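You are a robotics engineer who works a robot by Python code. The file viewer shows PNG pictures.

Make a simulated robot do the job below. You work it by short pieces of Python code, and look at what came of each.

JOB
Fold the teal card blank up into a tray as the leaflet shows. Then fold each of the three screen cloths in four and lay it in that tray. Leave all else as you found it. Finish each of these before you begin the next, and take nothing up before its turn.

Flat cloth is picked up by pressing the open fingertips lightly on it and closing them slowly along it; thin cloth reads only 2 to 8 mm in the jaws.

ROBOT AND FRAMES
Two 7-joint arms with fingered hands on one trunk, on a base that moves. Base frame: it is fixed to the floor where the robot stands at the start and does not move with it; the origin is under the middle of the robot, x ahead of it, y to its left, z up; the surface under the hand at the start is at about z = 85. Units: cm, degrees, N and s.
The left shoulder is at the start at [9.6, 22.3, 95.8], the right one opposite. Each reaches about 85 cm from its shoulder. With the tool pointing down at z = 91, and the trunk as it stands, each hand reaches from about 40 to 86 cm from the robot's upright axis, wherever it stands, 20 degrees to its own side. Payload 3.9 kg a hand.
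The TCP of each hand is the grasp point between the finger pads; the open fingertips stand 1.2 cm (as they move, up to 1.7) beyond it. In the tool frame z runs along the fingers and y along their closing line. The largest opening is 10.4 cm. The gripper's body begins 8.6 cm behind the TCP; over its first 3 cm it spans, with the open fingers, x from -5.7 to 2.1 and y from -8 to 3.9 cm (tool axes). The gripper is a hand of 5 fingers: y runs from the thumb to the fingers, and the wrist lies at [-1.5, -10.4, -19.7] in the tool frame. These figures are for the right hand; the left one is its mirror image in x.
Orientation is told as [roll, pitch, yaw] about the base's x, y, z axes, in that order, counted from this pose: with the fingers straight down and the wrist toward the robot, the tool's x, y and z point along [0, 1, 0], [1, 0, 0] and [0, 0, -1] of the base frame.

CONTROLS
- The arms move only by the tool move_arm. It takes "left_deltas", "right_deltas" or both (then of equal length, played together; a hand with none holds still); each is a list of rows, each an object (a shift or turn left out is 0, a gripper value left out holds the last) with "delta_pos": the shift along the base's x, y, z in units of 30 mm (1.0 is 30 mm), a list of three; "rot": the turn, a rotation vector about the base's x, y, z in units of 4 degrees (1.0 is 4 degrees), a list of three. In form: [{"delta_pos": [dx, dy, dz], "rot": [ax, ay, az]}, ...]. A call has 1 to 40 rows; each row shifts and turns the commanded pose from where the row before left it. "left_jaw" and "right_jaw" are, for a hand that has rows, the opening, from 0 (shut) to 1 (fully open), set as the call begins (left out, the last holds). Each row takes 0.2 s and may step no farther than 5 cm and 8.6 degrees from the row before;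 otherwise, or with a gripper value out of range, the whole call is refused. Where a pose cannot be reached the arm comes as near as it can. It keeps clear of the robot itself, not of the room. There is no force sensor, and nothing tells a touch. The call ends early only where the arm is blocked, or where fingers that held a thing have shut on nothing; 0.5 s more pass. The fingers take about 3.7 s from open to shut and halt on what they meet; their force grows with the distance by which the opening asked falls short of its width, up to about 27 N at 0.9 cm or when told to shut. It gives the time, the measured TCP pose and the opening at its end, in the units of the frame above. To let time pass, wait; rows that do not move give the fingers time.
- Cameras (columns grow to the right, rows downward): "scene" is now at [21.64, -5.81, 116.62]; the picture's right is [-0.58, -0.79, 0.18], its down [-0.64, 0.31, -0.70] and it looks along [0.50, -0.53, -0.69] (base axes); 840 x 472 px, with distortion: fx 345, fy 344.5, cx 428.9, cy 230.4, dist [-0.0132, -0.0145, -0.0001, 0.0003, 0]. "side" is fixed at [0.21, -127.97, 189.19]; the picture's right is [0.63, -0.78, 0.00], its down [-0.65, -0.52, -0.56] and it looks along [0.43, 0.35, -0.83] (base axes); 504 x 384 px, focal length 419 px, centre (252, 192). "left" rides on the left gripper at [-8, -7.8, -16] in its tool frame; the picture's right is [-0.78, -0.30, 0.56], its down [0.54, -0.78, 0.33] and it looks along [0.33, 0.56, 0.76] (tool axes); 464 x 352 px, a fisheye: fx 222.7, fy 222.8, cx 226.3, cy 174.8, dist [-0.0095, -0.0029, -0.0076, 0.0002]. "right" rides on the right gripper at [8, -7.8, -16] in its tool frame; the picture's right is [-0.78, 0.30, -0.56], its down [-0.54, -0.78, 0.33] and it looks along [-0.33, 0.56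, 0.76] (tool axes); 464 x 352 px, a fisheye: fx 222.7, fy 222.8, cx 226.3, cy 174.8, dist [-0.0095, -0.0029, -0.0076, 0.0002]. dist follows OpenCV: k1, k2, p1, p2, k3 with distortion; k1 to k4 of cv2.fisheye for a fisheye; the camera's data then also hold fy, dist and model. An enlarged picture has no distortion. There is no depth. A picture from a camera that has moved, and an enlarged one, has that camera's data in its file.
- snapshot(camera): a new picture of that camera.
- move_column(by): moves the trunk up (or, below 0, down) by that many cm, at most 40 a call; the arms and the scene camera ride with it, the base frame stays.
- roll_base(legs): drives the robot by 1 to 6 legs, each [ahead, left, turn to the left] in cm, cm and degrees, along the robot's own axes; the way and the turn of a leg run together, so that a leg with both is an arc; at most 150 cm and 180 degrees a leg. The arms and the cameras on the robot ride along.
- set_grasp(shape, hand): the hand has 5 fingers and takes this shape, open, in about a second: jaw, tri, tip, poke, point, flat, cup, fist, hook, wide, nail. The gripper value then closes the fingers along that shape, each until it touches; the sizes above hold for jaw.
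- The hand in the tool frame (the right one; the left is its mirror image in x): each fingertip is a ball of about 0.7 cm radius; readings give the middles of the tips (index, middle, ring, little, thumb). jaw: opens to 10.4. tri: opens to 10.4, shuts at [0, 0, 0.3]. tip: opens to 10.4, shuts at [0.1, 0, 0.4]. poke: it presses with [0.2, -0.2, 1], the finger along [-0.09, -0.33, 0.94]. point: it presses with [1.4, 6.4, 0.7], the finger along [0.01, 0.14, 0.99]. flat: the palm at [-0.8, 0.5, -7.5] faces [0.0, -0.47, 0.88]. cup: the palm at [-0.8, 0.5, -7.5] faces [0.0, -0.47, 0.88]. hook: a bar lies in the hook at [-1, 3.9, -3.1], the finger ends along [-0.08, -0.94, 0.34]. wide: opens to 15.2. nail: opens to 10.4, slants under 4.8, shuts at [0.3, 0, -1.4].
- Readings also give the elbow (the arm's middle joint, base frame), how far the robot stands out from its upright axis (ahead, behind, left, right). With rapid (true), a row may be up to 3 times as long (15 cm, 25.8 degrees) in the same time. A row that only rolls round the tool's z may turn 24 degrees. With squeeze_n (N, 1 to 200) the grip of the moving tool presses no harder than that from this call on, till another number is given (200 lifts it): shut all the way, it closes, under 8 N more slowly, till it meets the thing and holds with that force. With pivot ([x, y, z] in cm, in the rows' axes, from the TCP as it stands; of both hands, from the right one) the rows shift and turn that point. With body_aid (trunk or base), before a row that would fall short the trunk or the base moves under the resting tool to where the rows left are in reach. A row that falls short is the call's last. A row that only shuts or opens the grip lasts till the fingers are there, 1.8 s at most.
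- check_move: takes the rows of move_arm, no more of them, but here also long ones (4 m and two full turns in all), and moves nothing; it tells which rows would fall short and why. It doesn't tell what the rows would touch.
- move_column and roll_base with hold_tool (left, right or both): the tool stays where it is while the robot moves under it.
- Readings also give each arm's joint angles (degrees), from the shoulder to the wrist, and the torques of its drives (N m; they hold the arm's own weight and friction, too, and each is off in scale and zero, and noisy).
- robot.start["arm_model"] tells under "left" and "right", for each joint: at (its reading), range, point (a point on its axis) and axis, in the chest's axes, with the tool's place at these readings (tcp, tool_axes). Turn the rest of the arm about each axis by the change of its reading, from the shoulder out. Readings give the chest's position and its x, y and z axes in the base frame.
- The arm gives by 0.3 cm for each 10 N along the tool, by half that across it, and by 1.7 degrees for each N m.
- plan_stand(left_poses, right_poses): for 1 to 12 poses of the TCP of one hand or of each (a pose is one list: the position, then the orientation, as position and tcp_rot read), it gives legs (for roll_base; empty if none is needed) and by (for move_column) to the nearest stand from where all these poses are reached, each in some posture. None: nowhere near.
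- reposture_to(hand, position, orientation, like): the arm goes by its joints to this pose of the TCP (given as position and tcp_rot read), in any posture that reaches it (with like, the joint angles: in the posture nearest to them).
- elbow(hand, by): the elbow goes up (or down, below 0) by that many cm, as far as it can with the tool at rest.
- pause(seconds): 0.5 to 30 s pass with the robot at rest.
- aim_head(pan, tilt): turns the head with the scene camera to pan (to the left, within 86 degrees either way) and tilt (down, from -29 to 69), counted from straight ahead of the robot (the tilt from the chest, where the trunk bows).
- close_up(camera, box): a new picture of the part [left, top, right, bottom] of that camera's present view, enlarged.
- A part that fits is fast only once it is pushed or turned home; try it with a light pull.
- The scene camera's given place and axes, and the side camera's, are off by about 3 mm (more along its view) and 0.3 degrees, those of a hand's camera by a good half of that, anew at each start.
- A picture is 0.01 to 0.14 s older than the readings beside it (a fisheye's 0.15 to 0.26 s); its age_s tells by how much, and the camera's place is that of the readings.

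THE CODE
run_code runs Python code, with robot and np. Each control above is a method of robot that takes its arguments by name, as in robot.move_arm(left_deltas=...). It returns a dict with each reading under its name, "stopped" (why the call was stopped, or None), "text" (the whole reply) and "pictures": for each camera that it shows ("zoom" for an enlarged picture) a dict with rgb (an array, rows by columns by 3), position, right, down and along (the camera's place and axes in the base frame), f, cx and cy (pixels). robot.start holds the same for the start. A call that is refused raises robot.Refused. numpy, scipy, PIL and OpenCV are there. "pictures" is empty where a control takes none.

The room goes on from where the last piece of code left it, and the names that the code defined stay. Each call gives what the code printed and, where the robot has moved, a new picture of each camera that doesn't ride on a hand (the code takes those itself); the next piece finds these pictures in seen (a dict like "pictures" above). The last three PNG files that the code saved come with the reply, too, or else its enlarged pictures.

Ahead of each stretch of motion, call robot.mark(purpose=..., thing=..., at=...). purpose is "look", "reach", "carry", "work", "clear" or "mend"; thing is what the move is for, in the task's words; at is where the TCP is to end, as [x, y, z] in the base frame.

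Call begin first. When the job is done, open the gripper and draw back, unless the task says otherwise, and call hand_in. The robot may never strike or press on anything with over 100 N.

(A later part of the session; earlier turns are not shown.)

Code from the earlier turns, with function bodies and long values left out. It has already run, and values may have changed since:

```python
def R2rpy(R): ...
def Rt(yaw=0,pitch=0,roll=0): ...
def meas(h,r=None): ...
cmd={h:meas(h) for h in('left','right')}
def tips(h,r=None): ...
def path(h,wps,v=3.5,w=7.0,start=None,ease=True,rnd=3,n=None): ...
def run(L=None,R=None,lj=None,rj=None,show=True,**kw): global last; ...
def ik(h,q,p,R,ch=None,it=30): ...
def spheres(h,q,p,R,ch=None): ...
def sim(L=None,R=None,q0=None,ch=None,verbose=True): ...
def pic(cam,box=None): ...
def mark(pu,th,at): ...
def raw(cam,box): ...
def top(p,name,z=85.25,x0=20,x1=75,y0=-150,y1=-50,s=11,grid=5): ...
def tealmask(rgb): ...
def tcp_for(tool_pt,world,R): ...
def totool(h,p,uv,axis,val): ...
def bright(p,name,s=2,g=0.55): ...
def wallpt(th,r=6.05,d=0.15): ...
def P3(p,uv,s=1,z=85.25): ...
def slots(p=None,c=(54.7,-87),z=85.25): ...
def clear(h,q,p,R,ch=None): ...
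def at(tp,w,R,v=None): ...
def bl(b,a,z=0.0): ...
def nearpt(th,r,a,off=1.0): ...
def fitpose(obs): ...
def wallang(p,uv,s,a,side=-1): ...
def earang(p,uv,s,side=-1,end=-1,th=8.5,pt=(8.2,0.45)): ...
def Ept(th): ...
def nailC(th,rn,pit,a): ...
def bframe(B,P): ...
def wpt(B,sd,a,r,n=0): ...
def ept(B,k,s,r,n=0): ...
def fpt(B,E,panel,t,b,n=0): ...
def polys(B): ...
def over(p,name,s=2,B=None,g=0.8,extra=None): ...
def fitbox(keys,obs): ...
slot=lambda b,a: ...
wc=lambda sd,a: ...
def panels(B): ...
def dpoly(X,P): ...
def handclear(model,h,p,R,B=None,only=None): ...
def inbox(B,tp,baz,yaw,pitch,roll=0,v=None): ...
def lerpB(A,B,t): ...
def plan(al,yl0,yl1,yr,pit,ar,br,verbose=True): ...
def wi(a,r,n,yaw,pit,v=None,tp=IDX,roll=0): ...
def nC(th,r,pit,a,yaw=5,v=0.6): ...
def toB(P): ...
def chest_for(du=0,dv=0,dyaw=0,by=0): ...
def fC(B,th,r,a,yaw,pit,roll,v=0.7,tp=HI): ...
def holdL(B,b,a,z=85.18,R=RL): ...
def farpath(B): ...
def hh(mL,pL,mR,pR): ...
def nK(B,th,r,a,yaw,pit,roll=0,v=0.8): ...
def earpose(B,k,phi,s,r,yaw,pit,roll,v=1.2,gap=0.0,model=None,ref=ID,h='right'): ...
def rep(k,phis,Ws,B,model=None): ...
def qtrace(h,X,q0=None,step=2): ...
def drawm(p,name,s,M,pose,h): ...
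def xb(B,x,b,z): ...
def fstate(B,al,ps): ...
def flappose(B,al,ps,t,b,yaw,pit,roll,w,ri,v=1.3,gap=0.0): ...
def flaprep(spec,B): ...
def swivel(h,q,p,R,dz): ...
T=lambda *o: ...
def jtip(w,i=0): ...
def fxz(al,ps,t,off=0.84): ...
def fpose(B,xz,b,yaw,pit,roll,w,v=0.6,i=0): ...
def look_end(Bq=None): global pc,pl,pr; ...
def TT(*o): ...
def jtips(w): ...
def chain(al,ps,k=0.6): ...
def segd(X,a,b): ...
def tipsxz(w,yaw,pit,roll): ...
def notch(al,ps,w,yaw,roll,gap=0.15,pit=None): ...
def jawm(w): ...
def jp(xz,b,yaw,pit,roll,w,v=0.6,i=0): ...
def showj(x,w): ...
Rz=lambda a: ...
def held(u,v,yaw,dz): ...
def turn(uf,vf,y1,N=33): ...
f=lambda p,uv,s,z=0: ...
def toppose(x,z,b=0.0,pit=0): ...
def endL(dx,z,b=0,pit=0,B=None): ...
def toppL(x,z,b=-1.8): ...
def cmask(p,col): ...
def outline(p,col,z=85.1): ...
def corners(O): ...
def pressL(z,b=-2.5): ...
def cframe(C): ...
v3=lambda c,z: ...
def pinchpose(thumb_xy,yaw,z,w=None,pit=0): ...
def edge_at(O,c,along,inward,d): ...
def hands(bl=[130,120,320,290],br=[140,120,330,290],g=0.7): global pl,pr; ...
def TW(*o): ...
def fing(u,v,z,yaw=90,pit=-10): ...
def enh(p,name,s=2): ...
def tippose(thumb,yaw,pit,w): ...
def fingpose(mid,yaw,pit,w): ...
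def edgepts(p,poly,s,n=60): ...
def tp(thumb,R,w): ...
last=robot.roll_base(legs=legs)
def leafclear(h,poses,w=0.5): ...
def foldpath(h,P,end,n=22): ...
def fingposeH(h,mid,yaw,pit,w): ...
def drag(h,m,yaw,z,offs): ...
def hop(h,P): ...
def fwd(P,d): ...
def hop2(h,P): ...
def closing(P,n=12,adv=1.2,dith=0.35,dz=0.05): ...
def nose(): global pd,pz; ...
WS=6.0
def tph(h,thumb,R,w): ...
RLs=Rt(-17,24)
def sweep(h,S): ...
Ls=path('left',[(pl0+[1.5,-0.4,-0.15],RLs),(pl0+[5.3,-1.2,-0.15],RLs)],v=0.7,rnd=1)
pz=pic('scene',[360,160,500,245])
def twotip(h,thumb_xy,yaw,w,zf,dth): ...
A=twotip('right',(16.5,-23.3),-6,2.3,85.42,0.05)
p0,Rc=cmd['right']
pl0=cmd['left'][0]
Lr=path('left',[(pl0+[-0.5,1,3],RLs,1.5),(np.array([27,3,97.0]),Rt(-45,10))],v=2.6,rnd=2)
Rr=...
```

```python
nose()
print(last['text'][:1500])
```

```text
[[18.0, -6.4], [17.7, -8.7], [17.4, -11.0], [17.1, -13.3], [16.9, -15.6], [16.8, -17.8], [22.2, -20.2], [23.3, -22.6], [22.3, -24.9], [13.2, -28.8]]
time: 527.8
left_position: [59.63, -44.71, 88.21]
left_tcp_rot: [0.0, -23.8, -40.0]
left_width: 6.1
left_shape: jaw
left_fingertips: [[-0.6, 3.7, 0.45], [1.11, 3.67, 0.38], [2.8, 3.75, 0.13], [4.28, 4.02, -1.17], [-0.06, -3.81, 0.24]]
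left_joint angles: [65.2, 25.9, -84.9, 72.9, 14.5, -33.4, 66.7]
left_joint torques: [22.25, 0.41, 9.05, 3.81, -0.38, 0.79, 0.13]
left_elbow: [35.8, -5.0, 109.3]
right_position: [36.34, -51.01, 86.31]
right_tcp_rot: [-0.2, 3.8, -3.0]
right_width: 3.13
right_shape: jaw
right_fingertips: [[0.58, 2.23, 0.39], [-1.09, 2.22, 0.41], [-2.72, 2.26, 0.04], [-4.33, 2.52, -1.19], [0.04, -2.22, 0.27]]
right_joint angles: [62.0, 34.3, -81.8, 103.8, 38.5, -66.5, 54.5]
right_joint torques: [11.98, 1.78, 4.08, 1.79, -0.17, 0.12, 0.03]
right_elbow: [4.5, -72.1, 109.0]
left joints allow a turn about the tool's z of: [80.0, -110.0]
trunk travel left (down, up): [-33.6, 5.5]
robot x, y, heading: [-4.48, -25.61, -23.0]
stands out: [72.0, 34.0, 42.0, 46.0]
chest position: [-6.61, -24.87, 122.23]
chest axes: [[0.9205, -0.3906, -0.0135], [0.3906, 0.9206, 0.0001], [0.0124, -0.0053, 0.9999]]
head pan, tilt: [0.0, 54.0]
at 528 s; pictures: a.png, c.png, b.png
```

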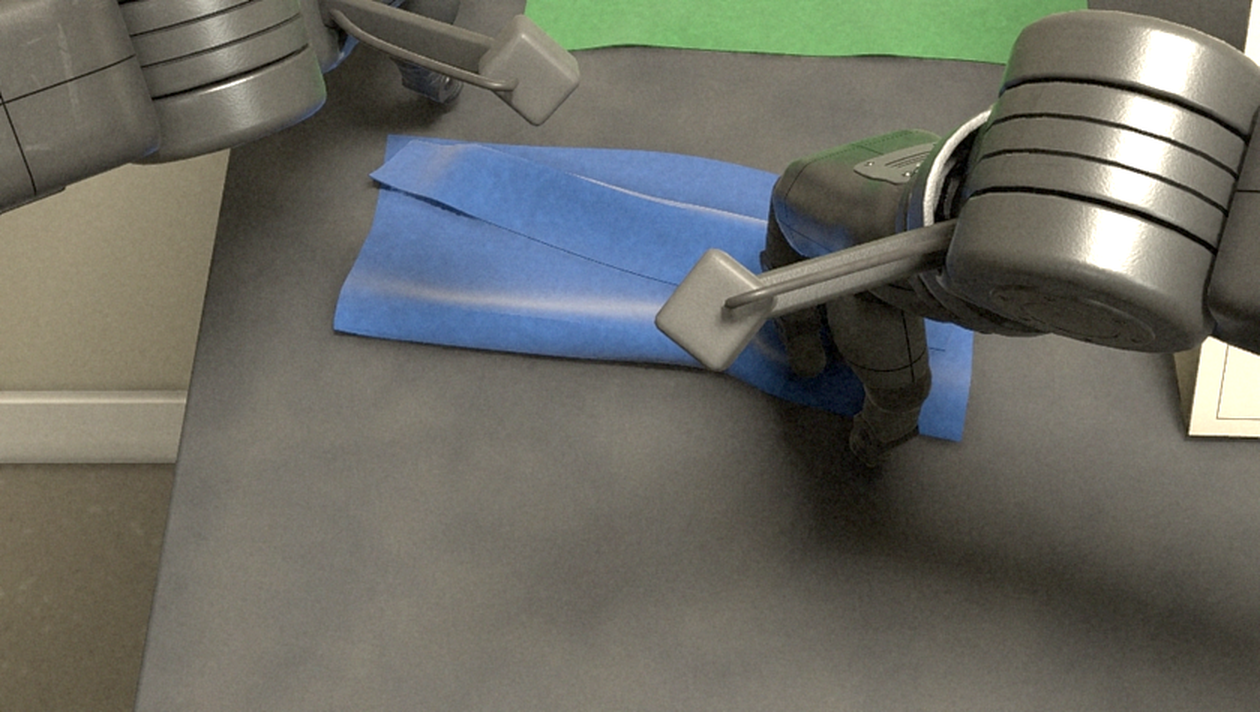

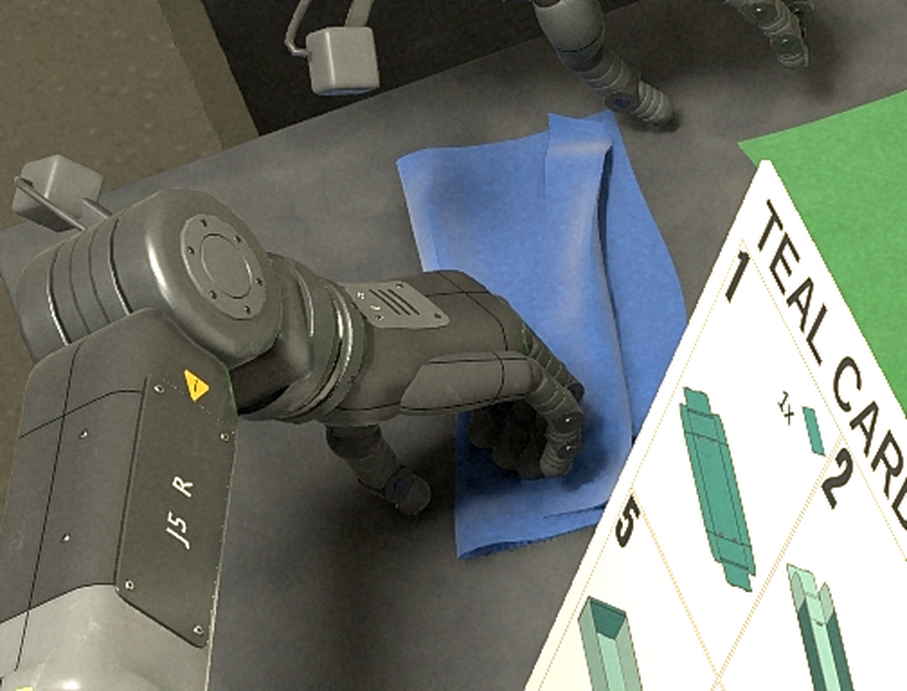

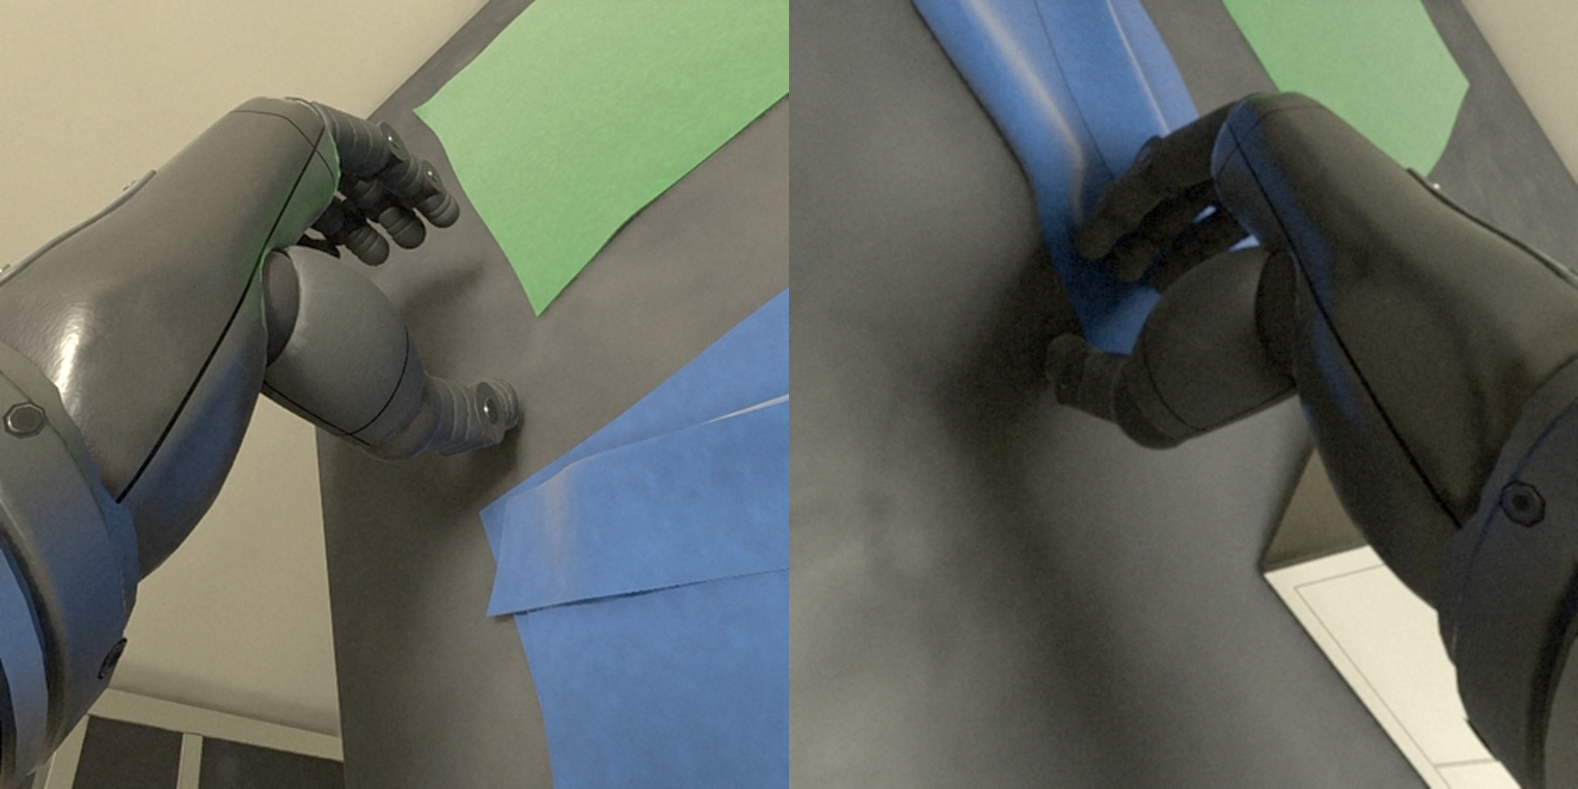

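```python
print([ (np.round(p,1)) for p,_ in Rr]); print([ (np.round(p,1)) for p,_ in Lr])
mark('mend','blue screen cloth',A[0])
run(Lr,Rr,rj=2.3/10.4,squeeze_n=25)
print(tips('right'))
nose()
```

```text
[array([ 14.9, -24.8,  86.2]), array([ 14.9, -24.8,  86.2]), array([ 14.9, -24.8,  86.2]), array([ 14.9, -24.8,  86.6]), array([ 14.9, -24.8,  87.4]), array([ 15.2, -24.7,  87.9]), array([ 16. , -24.4,  88. ]), array([ 16.8, -24.1,  88. ]), array([ 17.7, -23.8,  88.1]), array([ 18.3, -23.6,  87.8]), array([ 18.4, -23.5,  87.1]), array([ 18.4, -23.5,  86.5]), array([ 18.4, -23.5,  86. ]), array([ 18.4, -23.5,  85.8])]
[array([33.7, -9.7, 89. ]), array([33.5, -9.2, 90.4]), array([32.9, -8.1, 91.6]), array([31.9, -6.2, 92.6]), array([30.8, -4.2, 93.6]), array([29.7, -2.1, 94.6]), array([28.6, -0.1, 95.5]), array([27.5,  2. , 96.5]), array([27.,  3., 97.])]
t 531.7 chest [-34.9  -17.5  122.37]
  left [27.11  2.99 96.82] err [ 0.11 -0.01 -0.18] [ 0.07  0.07 -0.04] w 6.1 elb [ -7.57  27.75 121.2 ] q [  89   48 -101   80  108  -32  -24] tq [20.61  0.76  9.99  1.22]
  right [ 18.52 -23.47  86.24] err [0.11 0.06 0.44] [-0.19  0.07 -0.14] w 2.11 elb [ -4.33 -51.62 107.2 ] q [ 60  24 -80  96  26 -81  79] tq [10.8   0.12  2.87  0.79]
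[[ 20.35 -22.97  85.86]
 [ 20.25 -24.77  85.96]
 [ 20.23 -26.41  86.24]
 [ 20.18 -27.89  87.46]
 [ 16.64 -23.41  85.93]]
[[17.5, -6.4], [17.1, -8.7], [16.8, -11.0], [16.4, -13.2], [16.2, -15.5], [16.1, -17.8], [16.5, -20.0], [13.8, -24.4], [13.3, -26.5], [12.8, -28.7]]
at 532 s; pictures: scene, side, a.png, c.png, b.png
```

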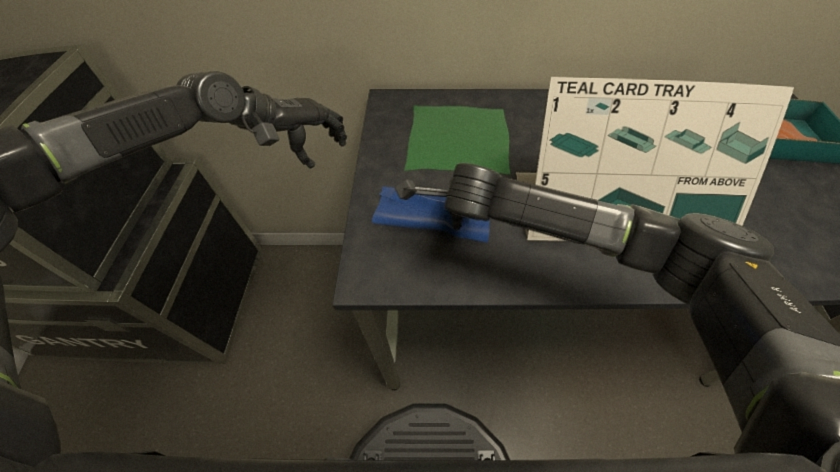

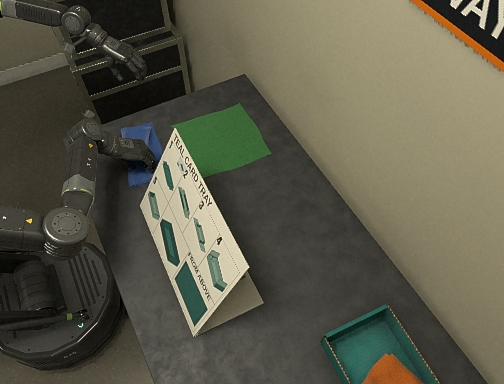

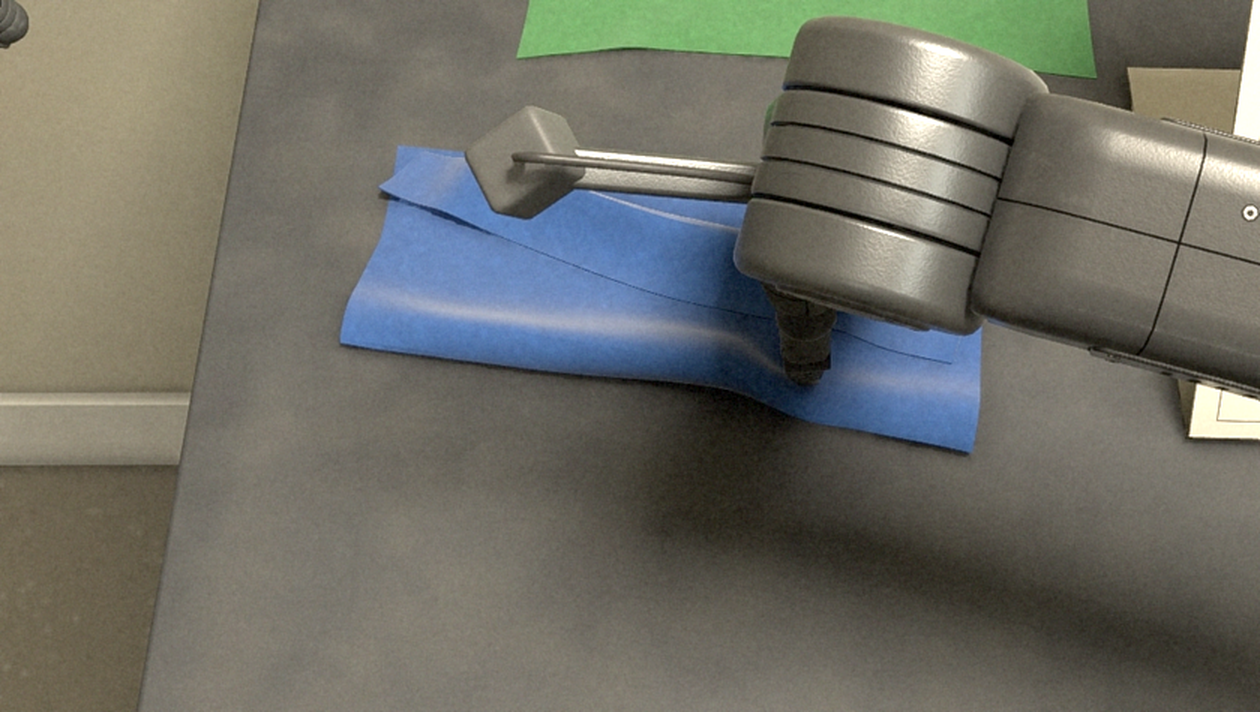

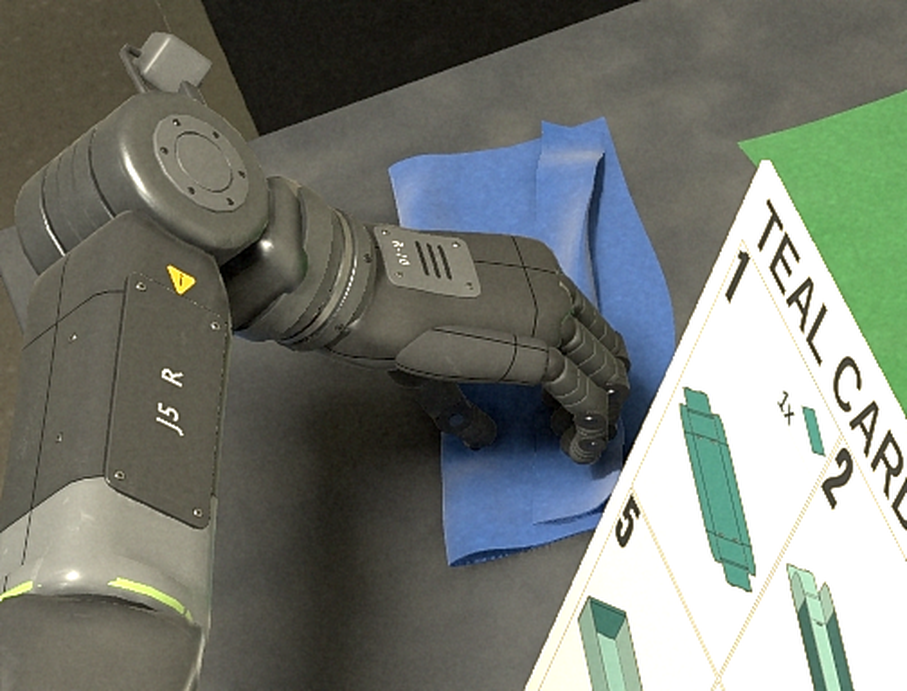

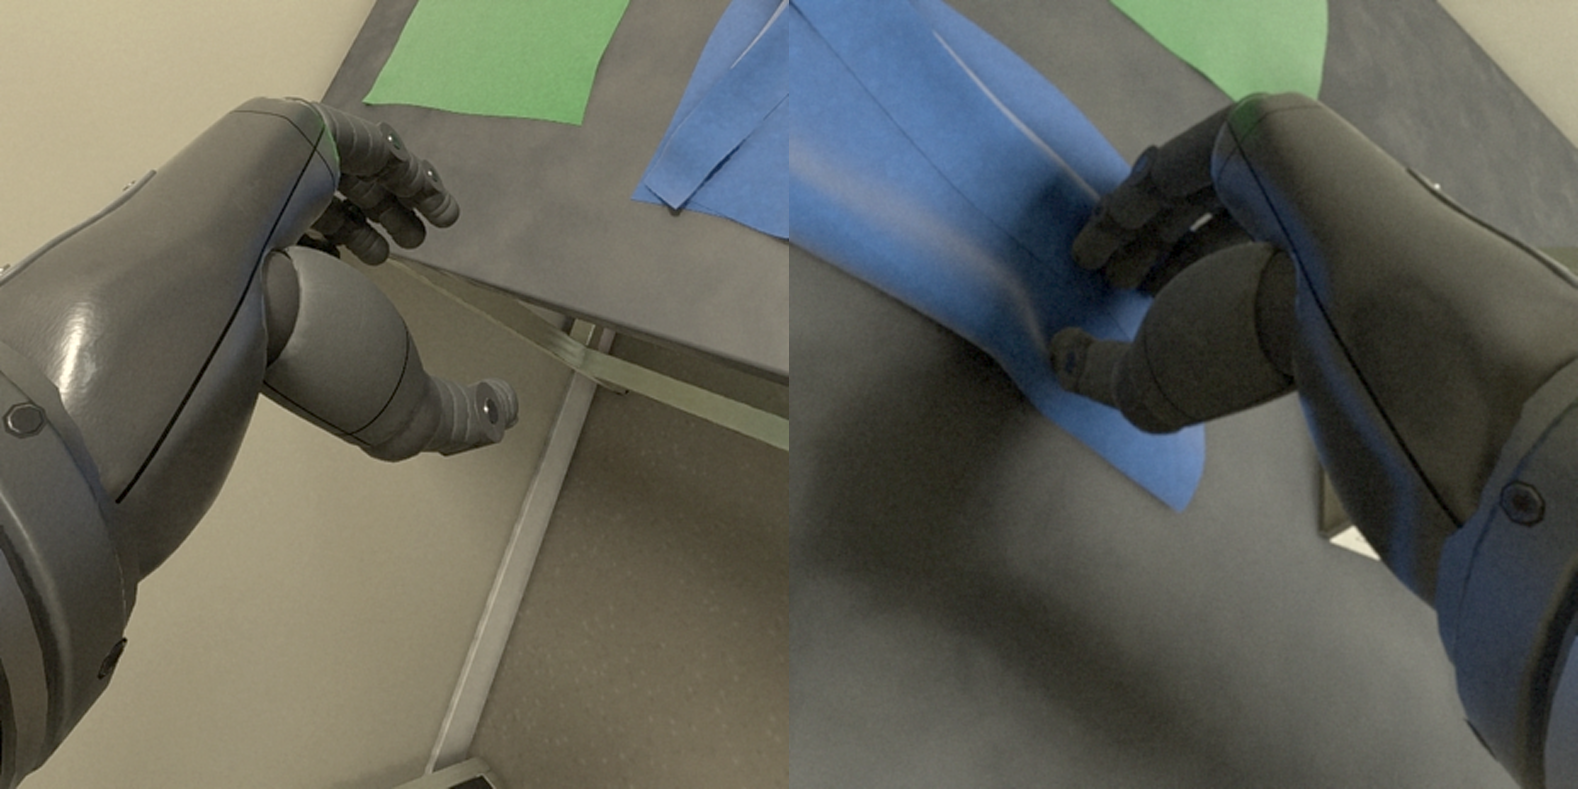

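```python
ws=np.linspace(2.2,6.2,8)[1:]
Rr=[twotip('right',(16.5,-23.3),-6,w,85.45,0.05) for w in ws]
print([np.round(p,2) for p,_ in Rr][-1], leafclear('right',[twotip('right',(16.5,-23.3),-6,10.4,85.45,0.05)],10.4))
mark('mend','blue screen cloth',Rr[-1][0])
run(None,Rr,rj=6.2/10.4)
print(tips('right'))
nose()
```

```text
[ 20.36 -23.74  85.83] (7.2, 0, 'litP')
t 533.5 chest [-34.79 -17.48 122.37]
  left [27.1  3.  96.8] err [ 0.1  0.  -0.2] [ 0.07  0.07 -0.04] w 6.1 elb [ -7.67  27.71 121.2 ] q [  89   48 -101   80  108  -32  -24] tq [20.74  0.82 10.16  0.91]
  right [ 20.51 -23.72  86.  ] err [0.16 0.01 0.17] [-0.23 -0.3  -0.14] w 3.15 elb [ -4.02 -51.06 107.3 ] q [ 61  23 -80  92  26 -79  77] tq [12.58  0.68  3.93  2.27]
[[ 22.38 -23.26  85.72]
 [ 22.87 -25.11  85.72]
 [ 22.38 -26.58  86.04]
 [ 22.39 -28.36  87.2 ]
 [ 19.33 -23.49  85.89]]
[[16.9, -8.7], [16.6, -11.0], [16.4, -13.2], [16.3, -15.5], [16.4, -17.7], [17.3, -20.0], [16.3, -24.5], [15.5, -26.7], [16.0, -29.0]]
at 534 s; pictures: scene, side, a.png, c.png, b.png
```

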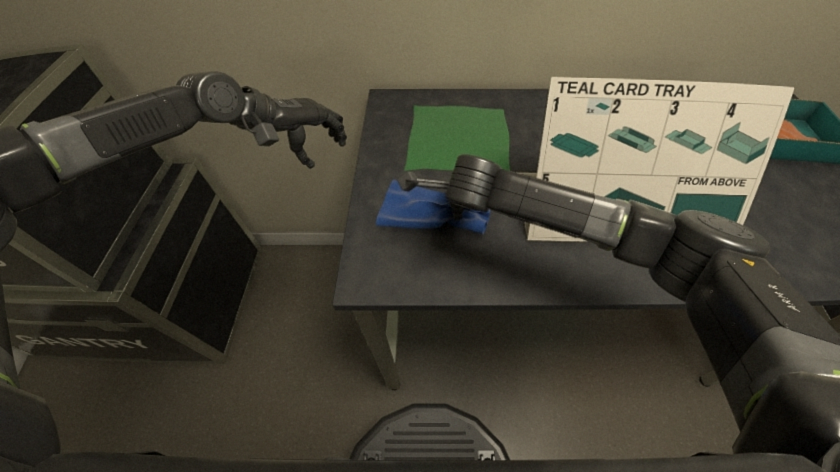

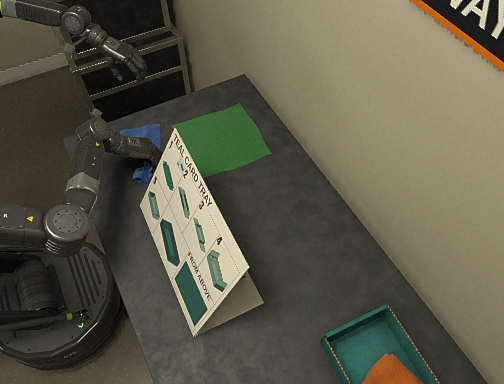

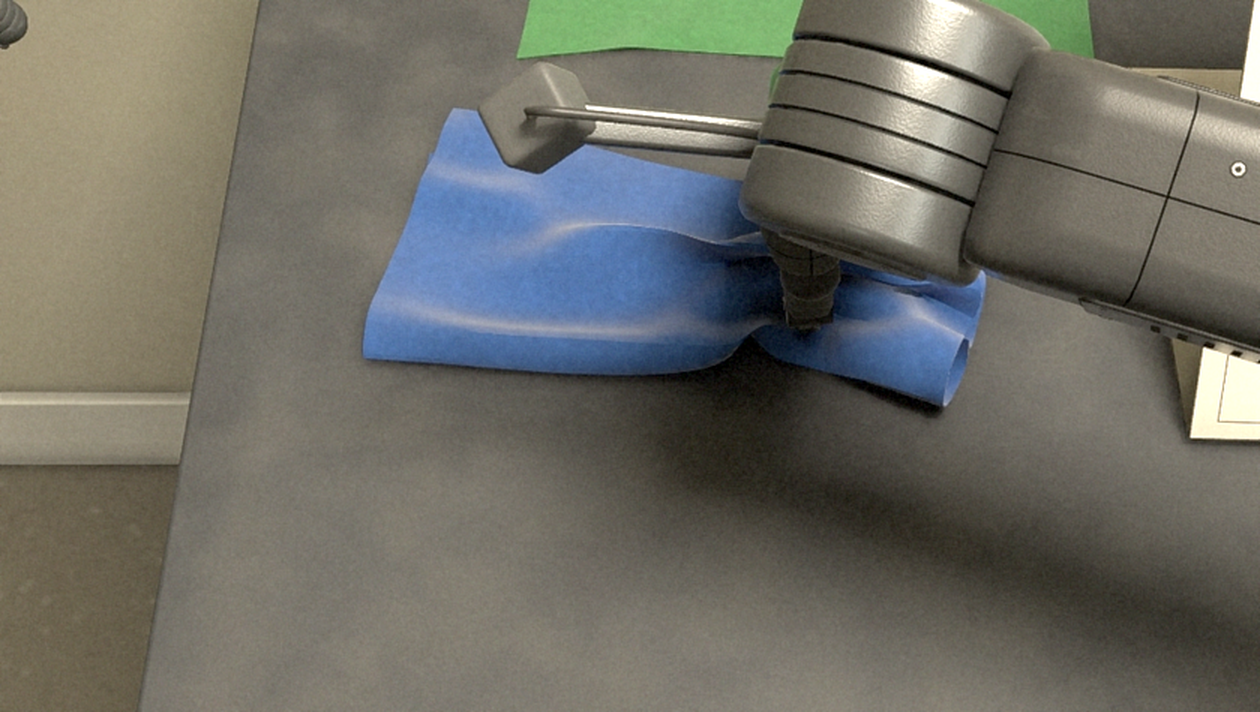

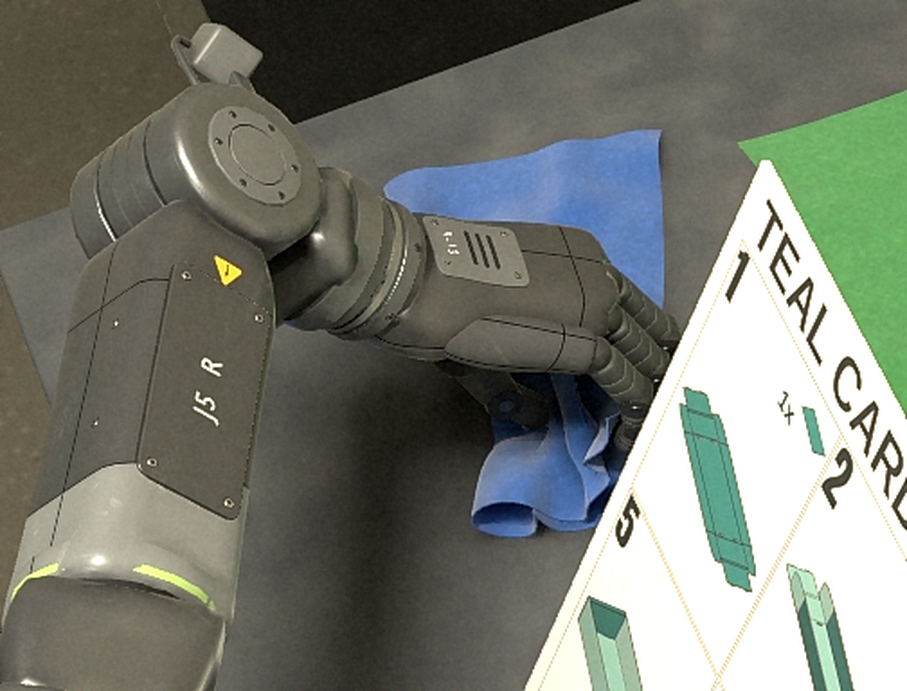

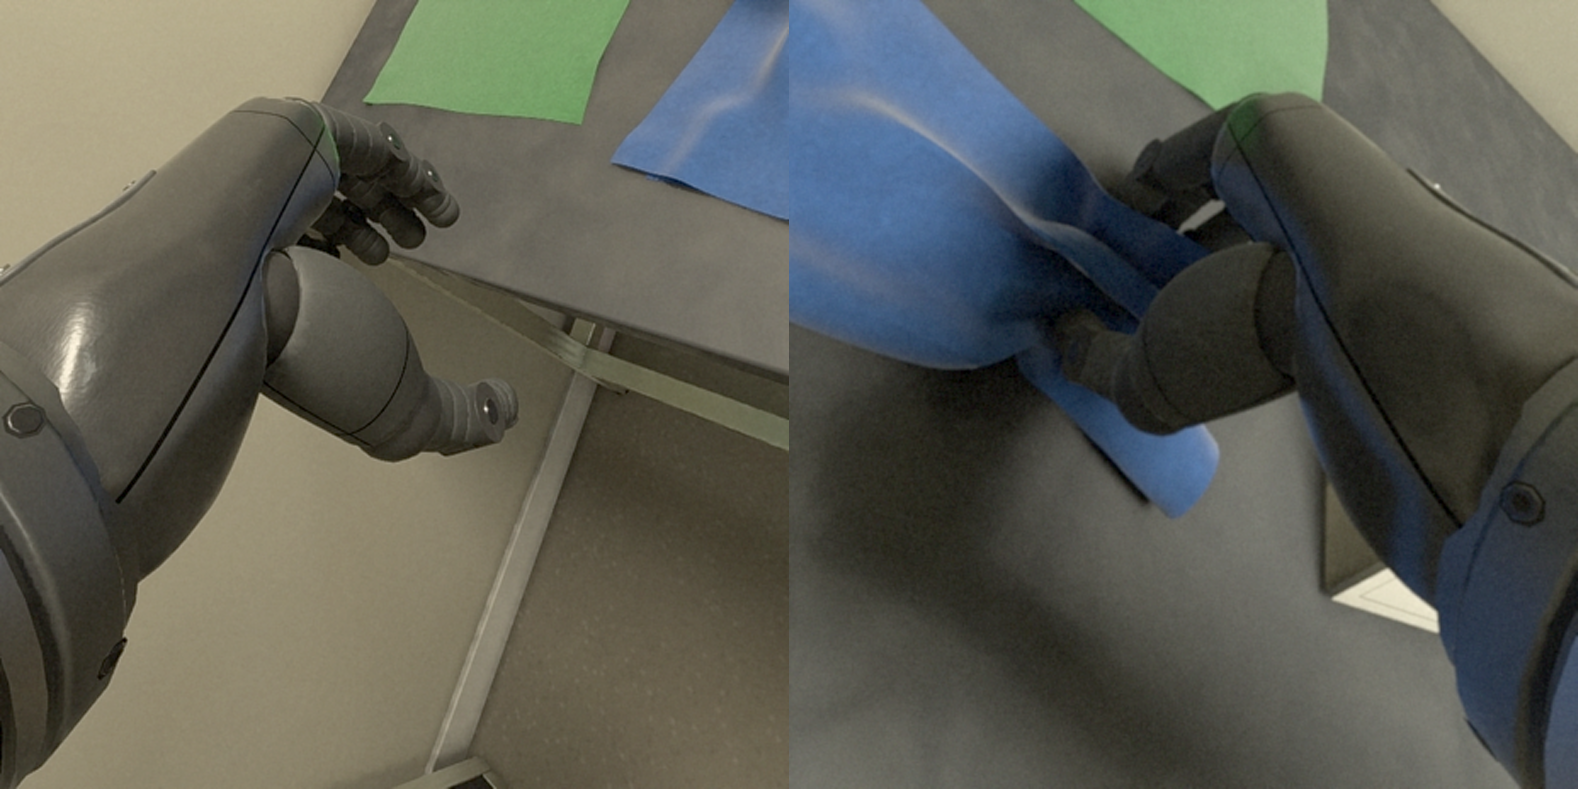

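```python
print(last['text'][:1600])
p=pic('right',[120,60,400,300]); bright(p,'a.png',2.2,0.5)
p=pic('side',[100,130,180,200]); bright(p,'b.png',1.8,0.7)
```

```text
time: 533.5
left_position: [58.41, -30.15, 96.8]
left_tcp_rot: [0.0, -9.9, -68.1]
left_width: 6.1
left_shape: jaw
left_fingertips: [[-0.6, 3.7, 0.45], [1.11, 3.67, 0.38], [2.8, 3.75, 0.13], [4.28, 4.02, -1.17], [-0.06, -3.81, 0.24]]
left_joint angles: [88.8, 48.0, -101.3, 80.4, 108.1, -32.2, -23.5]
left_joint torques: [20.74, 0.82, 10.16, 0.91, 0.26, 1.09, 0.0]
left_elbow: [36.1, 6.2, 121.2]
right_position: [41.88, -52.16, 86.0]
right_tcp_rot: [-0.2, -0.4, -29.2]
right_width: 3.15
right_shape: jaw
right_fingertips: [[0.66, 1.81, 0.29], [-1.13, 2.49, 0.3], [-2.64, 2.16, -0.02], [-4.42, 2.37, -1.17], [0.1, -1.2, 0.1]]
right_joint angles: [60.8, 23.4, -79.5, 92.1, 26.4, -78.6, 76.7]
right_joint torques: [12.58, 0.68, 3.93, 2.27, 0.06, 0.05, -0.01]
right_elbow: [8.6, -67.7, 107.3]
right joints allow a turn about the tool's z of: [110.0, -140.0]
trunk travel left (down, up): [-33.6, 5.5]
robot x, y, heading: [-4.48, -25.61, -23.0]
stands out: [66.0, 34.0, 52.0, 40.0]
chest position: [-6.56, -24.76, 122.37]
chest axes: [[0.9205, -0.3906, -0.013], [0.3907, 0.9205, -0.0009], [0.0123, -0.0042, 0.9999]]
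head pan, tilt: [0.0, 54.0]
at 534 s; pictures: a.png, b.png
```

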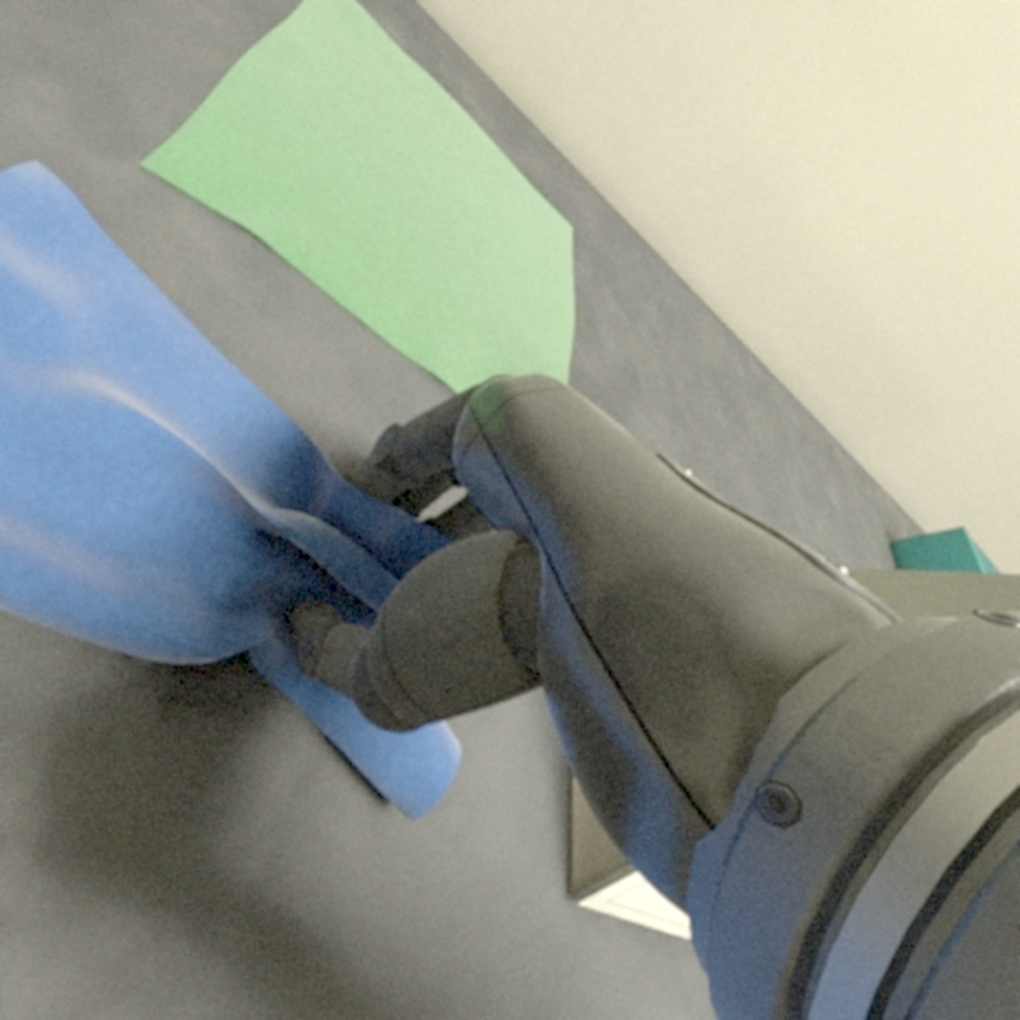

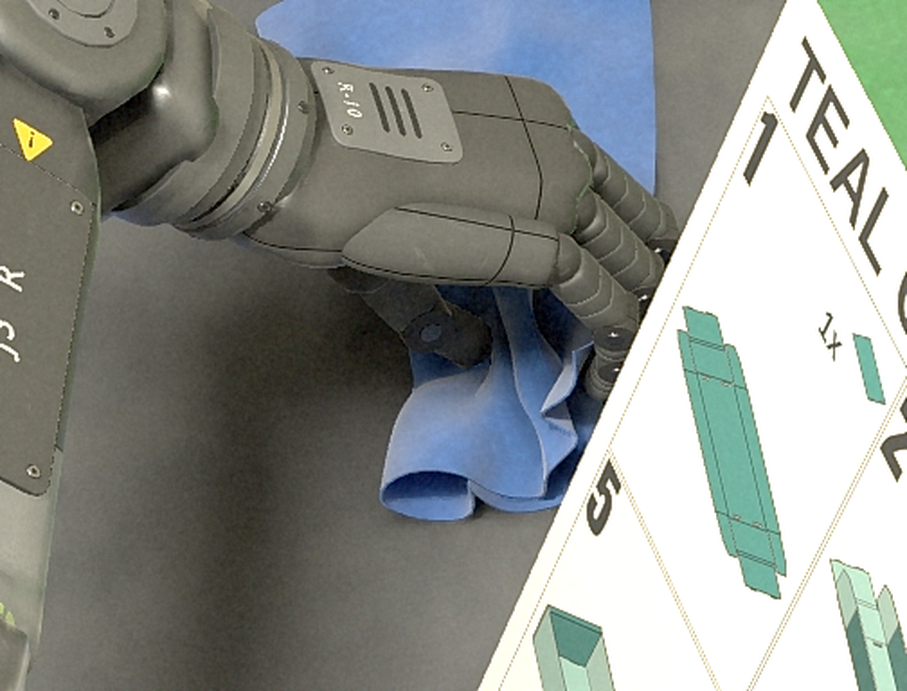

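```python
p0,R0_=cmd['right']
Rr=path('right',[(p0+[0.1,0,0.7],R0_,0.35),(p0+[0.6,0,3],R0_,1.0),(p0+[1.0,-1,7],Rt(-3,4),2.0)])
sim(None,Rr)
mark('clear','blue screen cloth',Rr[-1][0])
run(None,Rr)
print(last['right_fingertips'])
nose()
```

```text
9 rows {'right -ikerr': (-0.0, 8, ''), 'right elbowbend': (92.1, 0, ''), 'right limit': (34.0, 7, 6), 'right leaflet': (6.2, 8, 'palm'), 'right wall': (45.4, 6, 'palm'), 'right table': (7.7, 0, 'palm'), 'arms': (14.9, 5, ('cam', 'cam'))}
   right end q [ 66  27 -77  99  30 -81  73] elbow [ -3.49 -52.96 110.3 ]
t 536.8 chest [-34.71 -17.49 122.26]
  left [27.14  3.   96.77] err [ 0.14  0.   -0.23] [ 0.07  0.07 -0.04] w 6.1 elb [ -7.71  27.8  121.2 ] q [  89   48 -101   80  108  -32  -23] tq [20.56  0.68  9.92  1.22]
  right [ 21.34 -24.76  92.73] err [-0.01 -0.02 -0.1 ] [-0.18  0.31  0.05] w 5.9 elb [ -3.35 -53.16 110.3 ] q [ 66  27 -77  99  30 -82  73] tq [15.34  0.88  6.14  2.5 ]
[[0.61, 3.83, 0.45], [-1.1, 3.86, 0.33], [-2.66, 3.8, -0.06], [-4.25, 4.03, -1.2], [0.0, -3.85, 0.18]]
[[17.1, -6.4], [16.8, -8.7], [16.4, -11.0], [16.0, -13.3], [15.7, -15.5], [15.7, -17.7], [16.2, -20.0], [15.9, -22.2], [14.9, -24.4], [14.6, -26.6], [14.1, -28.8]]
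at 537 s; pictures: scene, side, a.png, c.png, b.png
```

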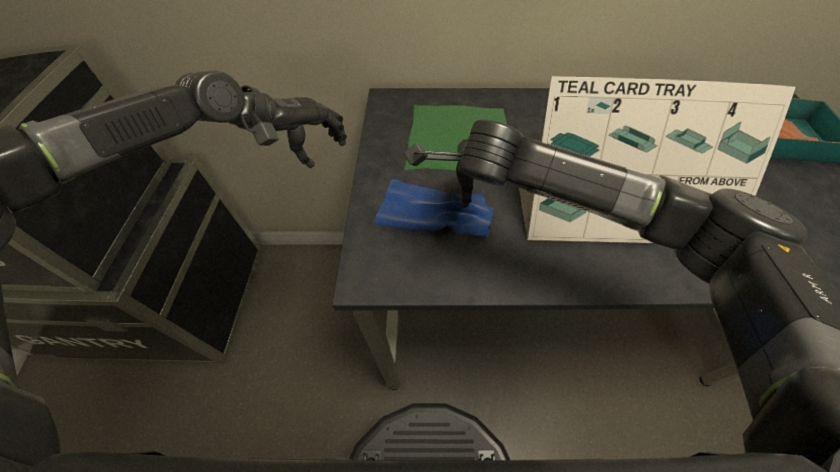

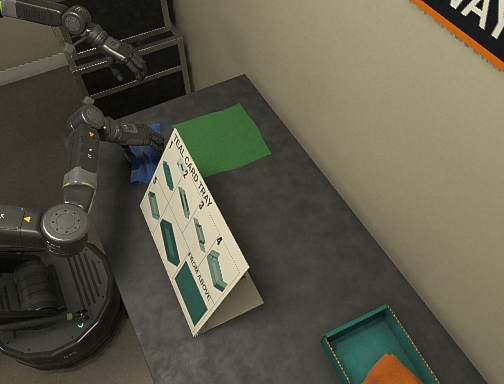

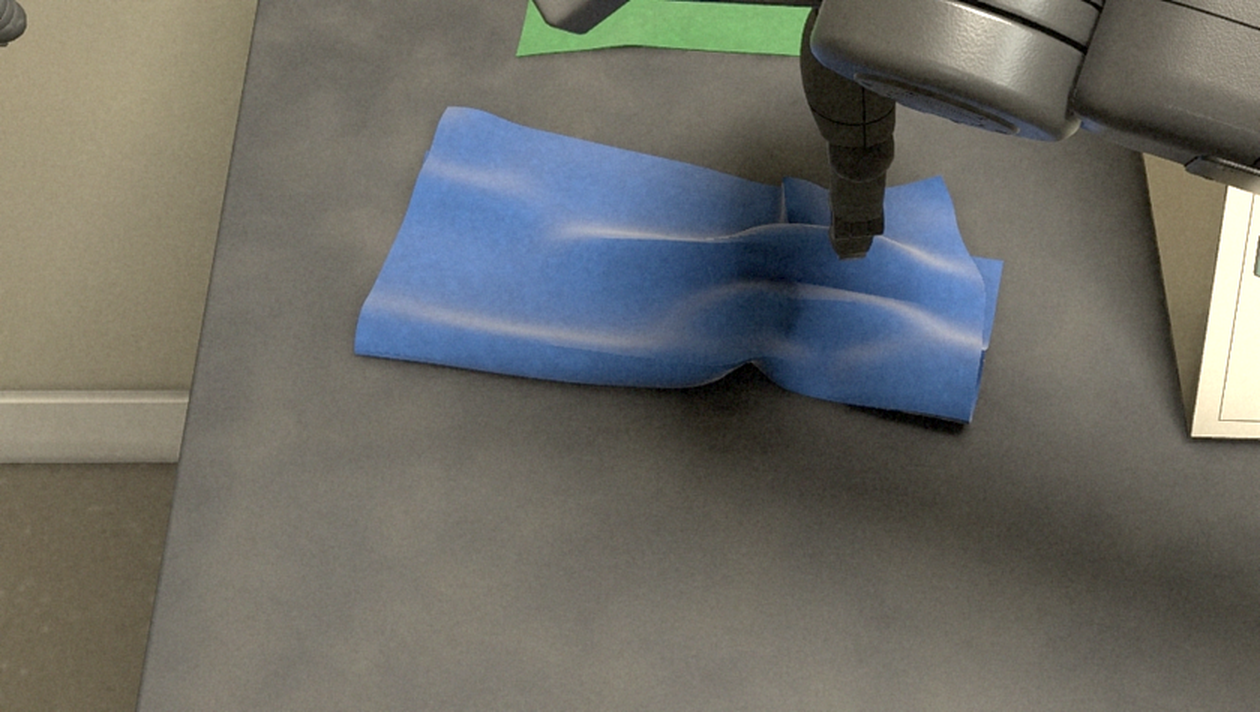

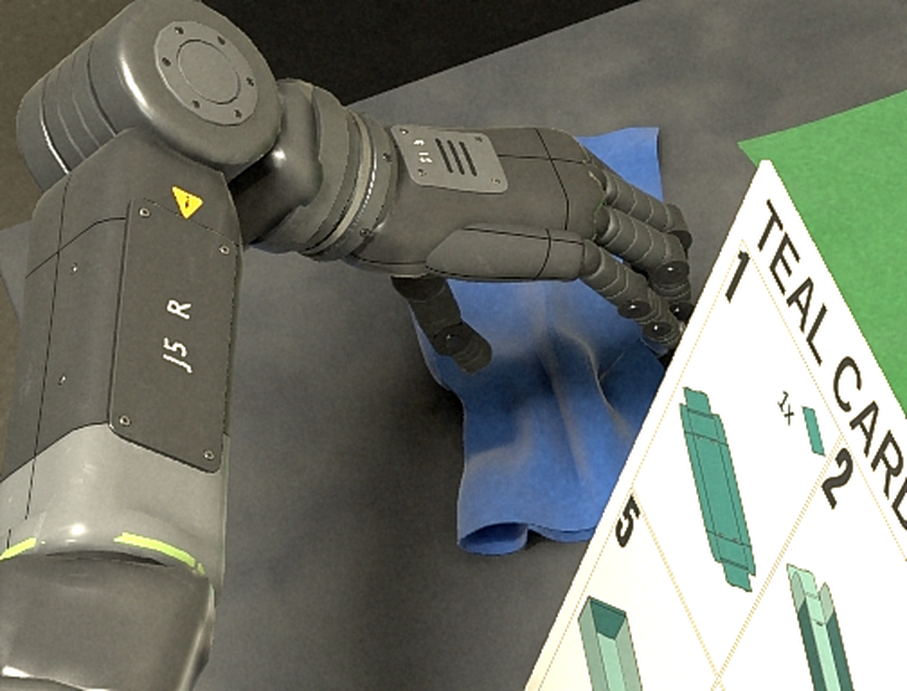

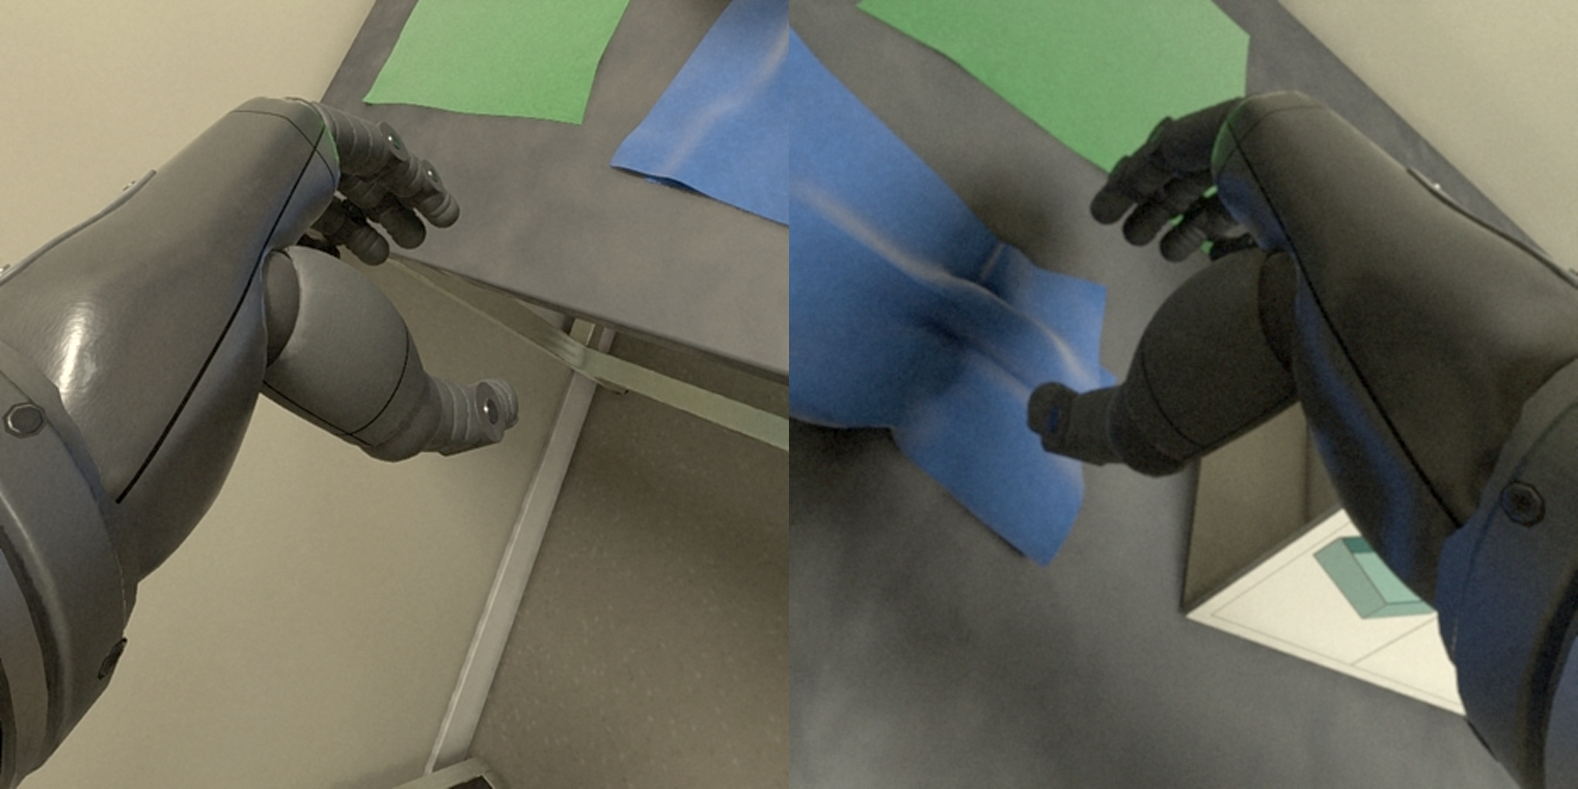

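```python
for n,uv,z in [('upper FL',(447,108),85.3),('upper FR',(941,177),85.5),('lower FR',(1003,260),85.05),('nose L',(355,353),85.5),('nose R',(970,422),85.5),('lower FL?',(425,162),85.05),('far mid',(700,168),85.2),('far 3/4',(785,180),85.5)]:
    print(n,np.round(P3(pz,uv,1.5,z),1))
pA=pic('left',[290,150,370,230]); bright(pA,'a.png',1.6,0.8)
pB=pic('side',[115,115,185,195]); bright(pB,'b.png',1.6,0.7)
pC=pic('right',[90,130,270,310]); bright(pC,'c.png',2.2,0.55)
```

```text
upper FL [30.3 -8.8 85.3]
upper FR [ 26.2 -29.2  85.5]
lower FR [ 22.2 -31.3  85. ]
nose L [17.4 -6.2 85.5]
nose R [ 14.2 -29.2  85.5]
lower FL? [27.5 -8.1 85. ]
far mid [ 27.  -19.4  85.2]
far 3/4 [ 26.1 -22.8  85.5]
at 537 s; pictures: a.png, b.png, c.png
```

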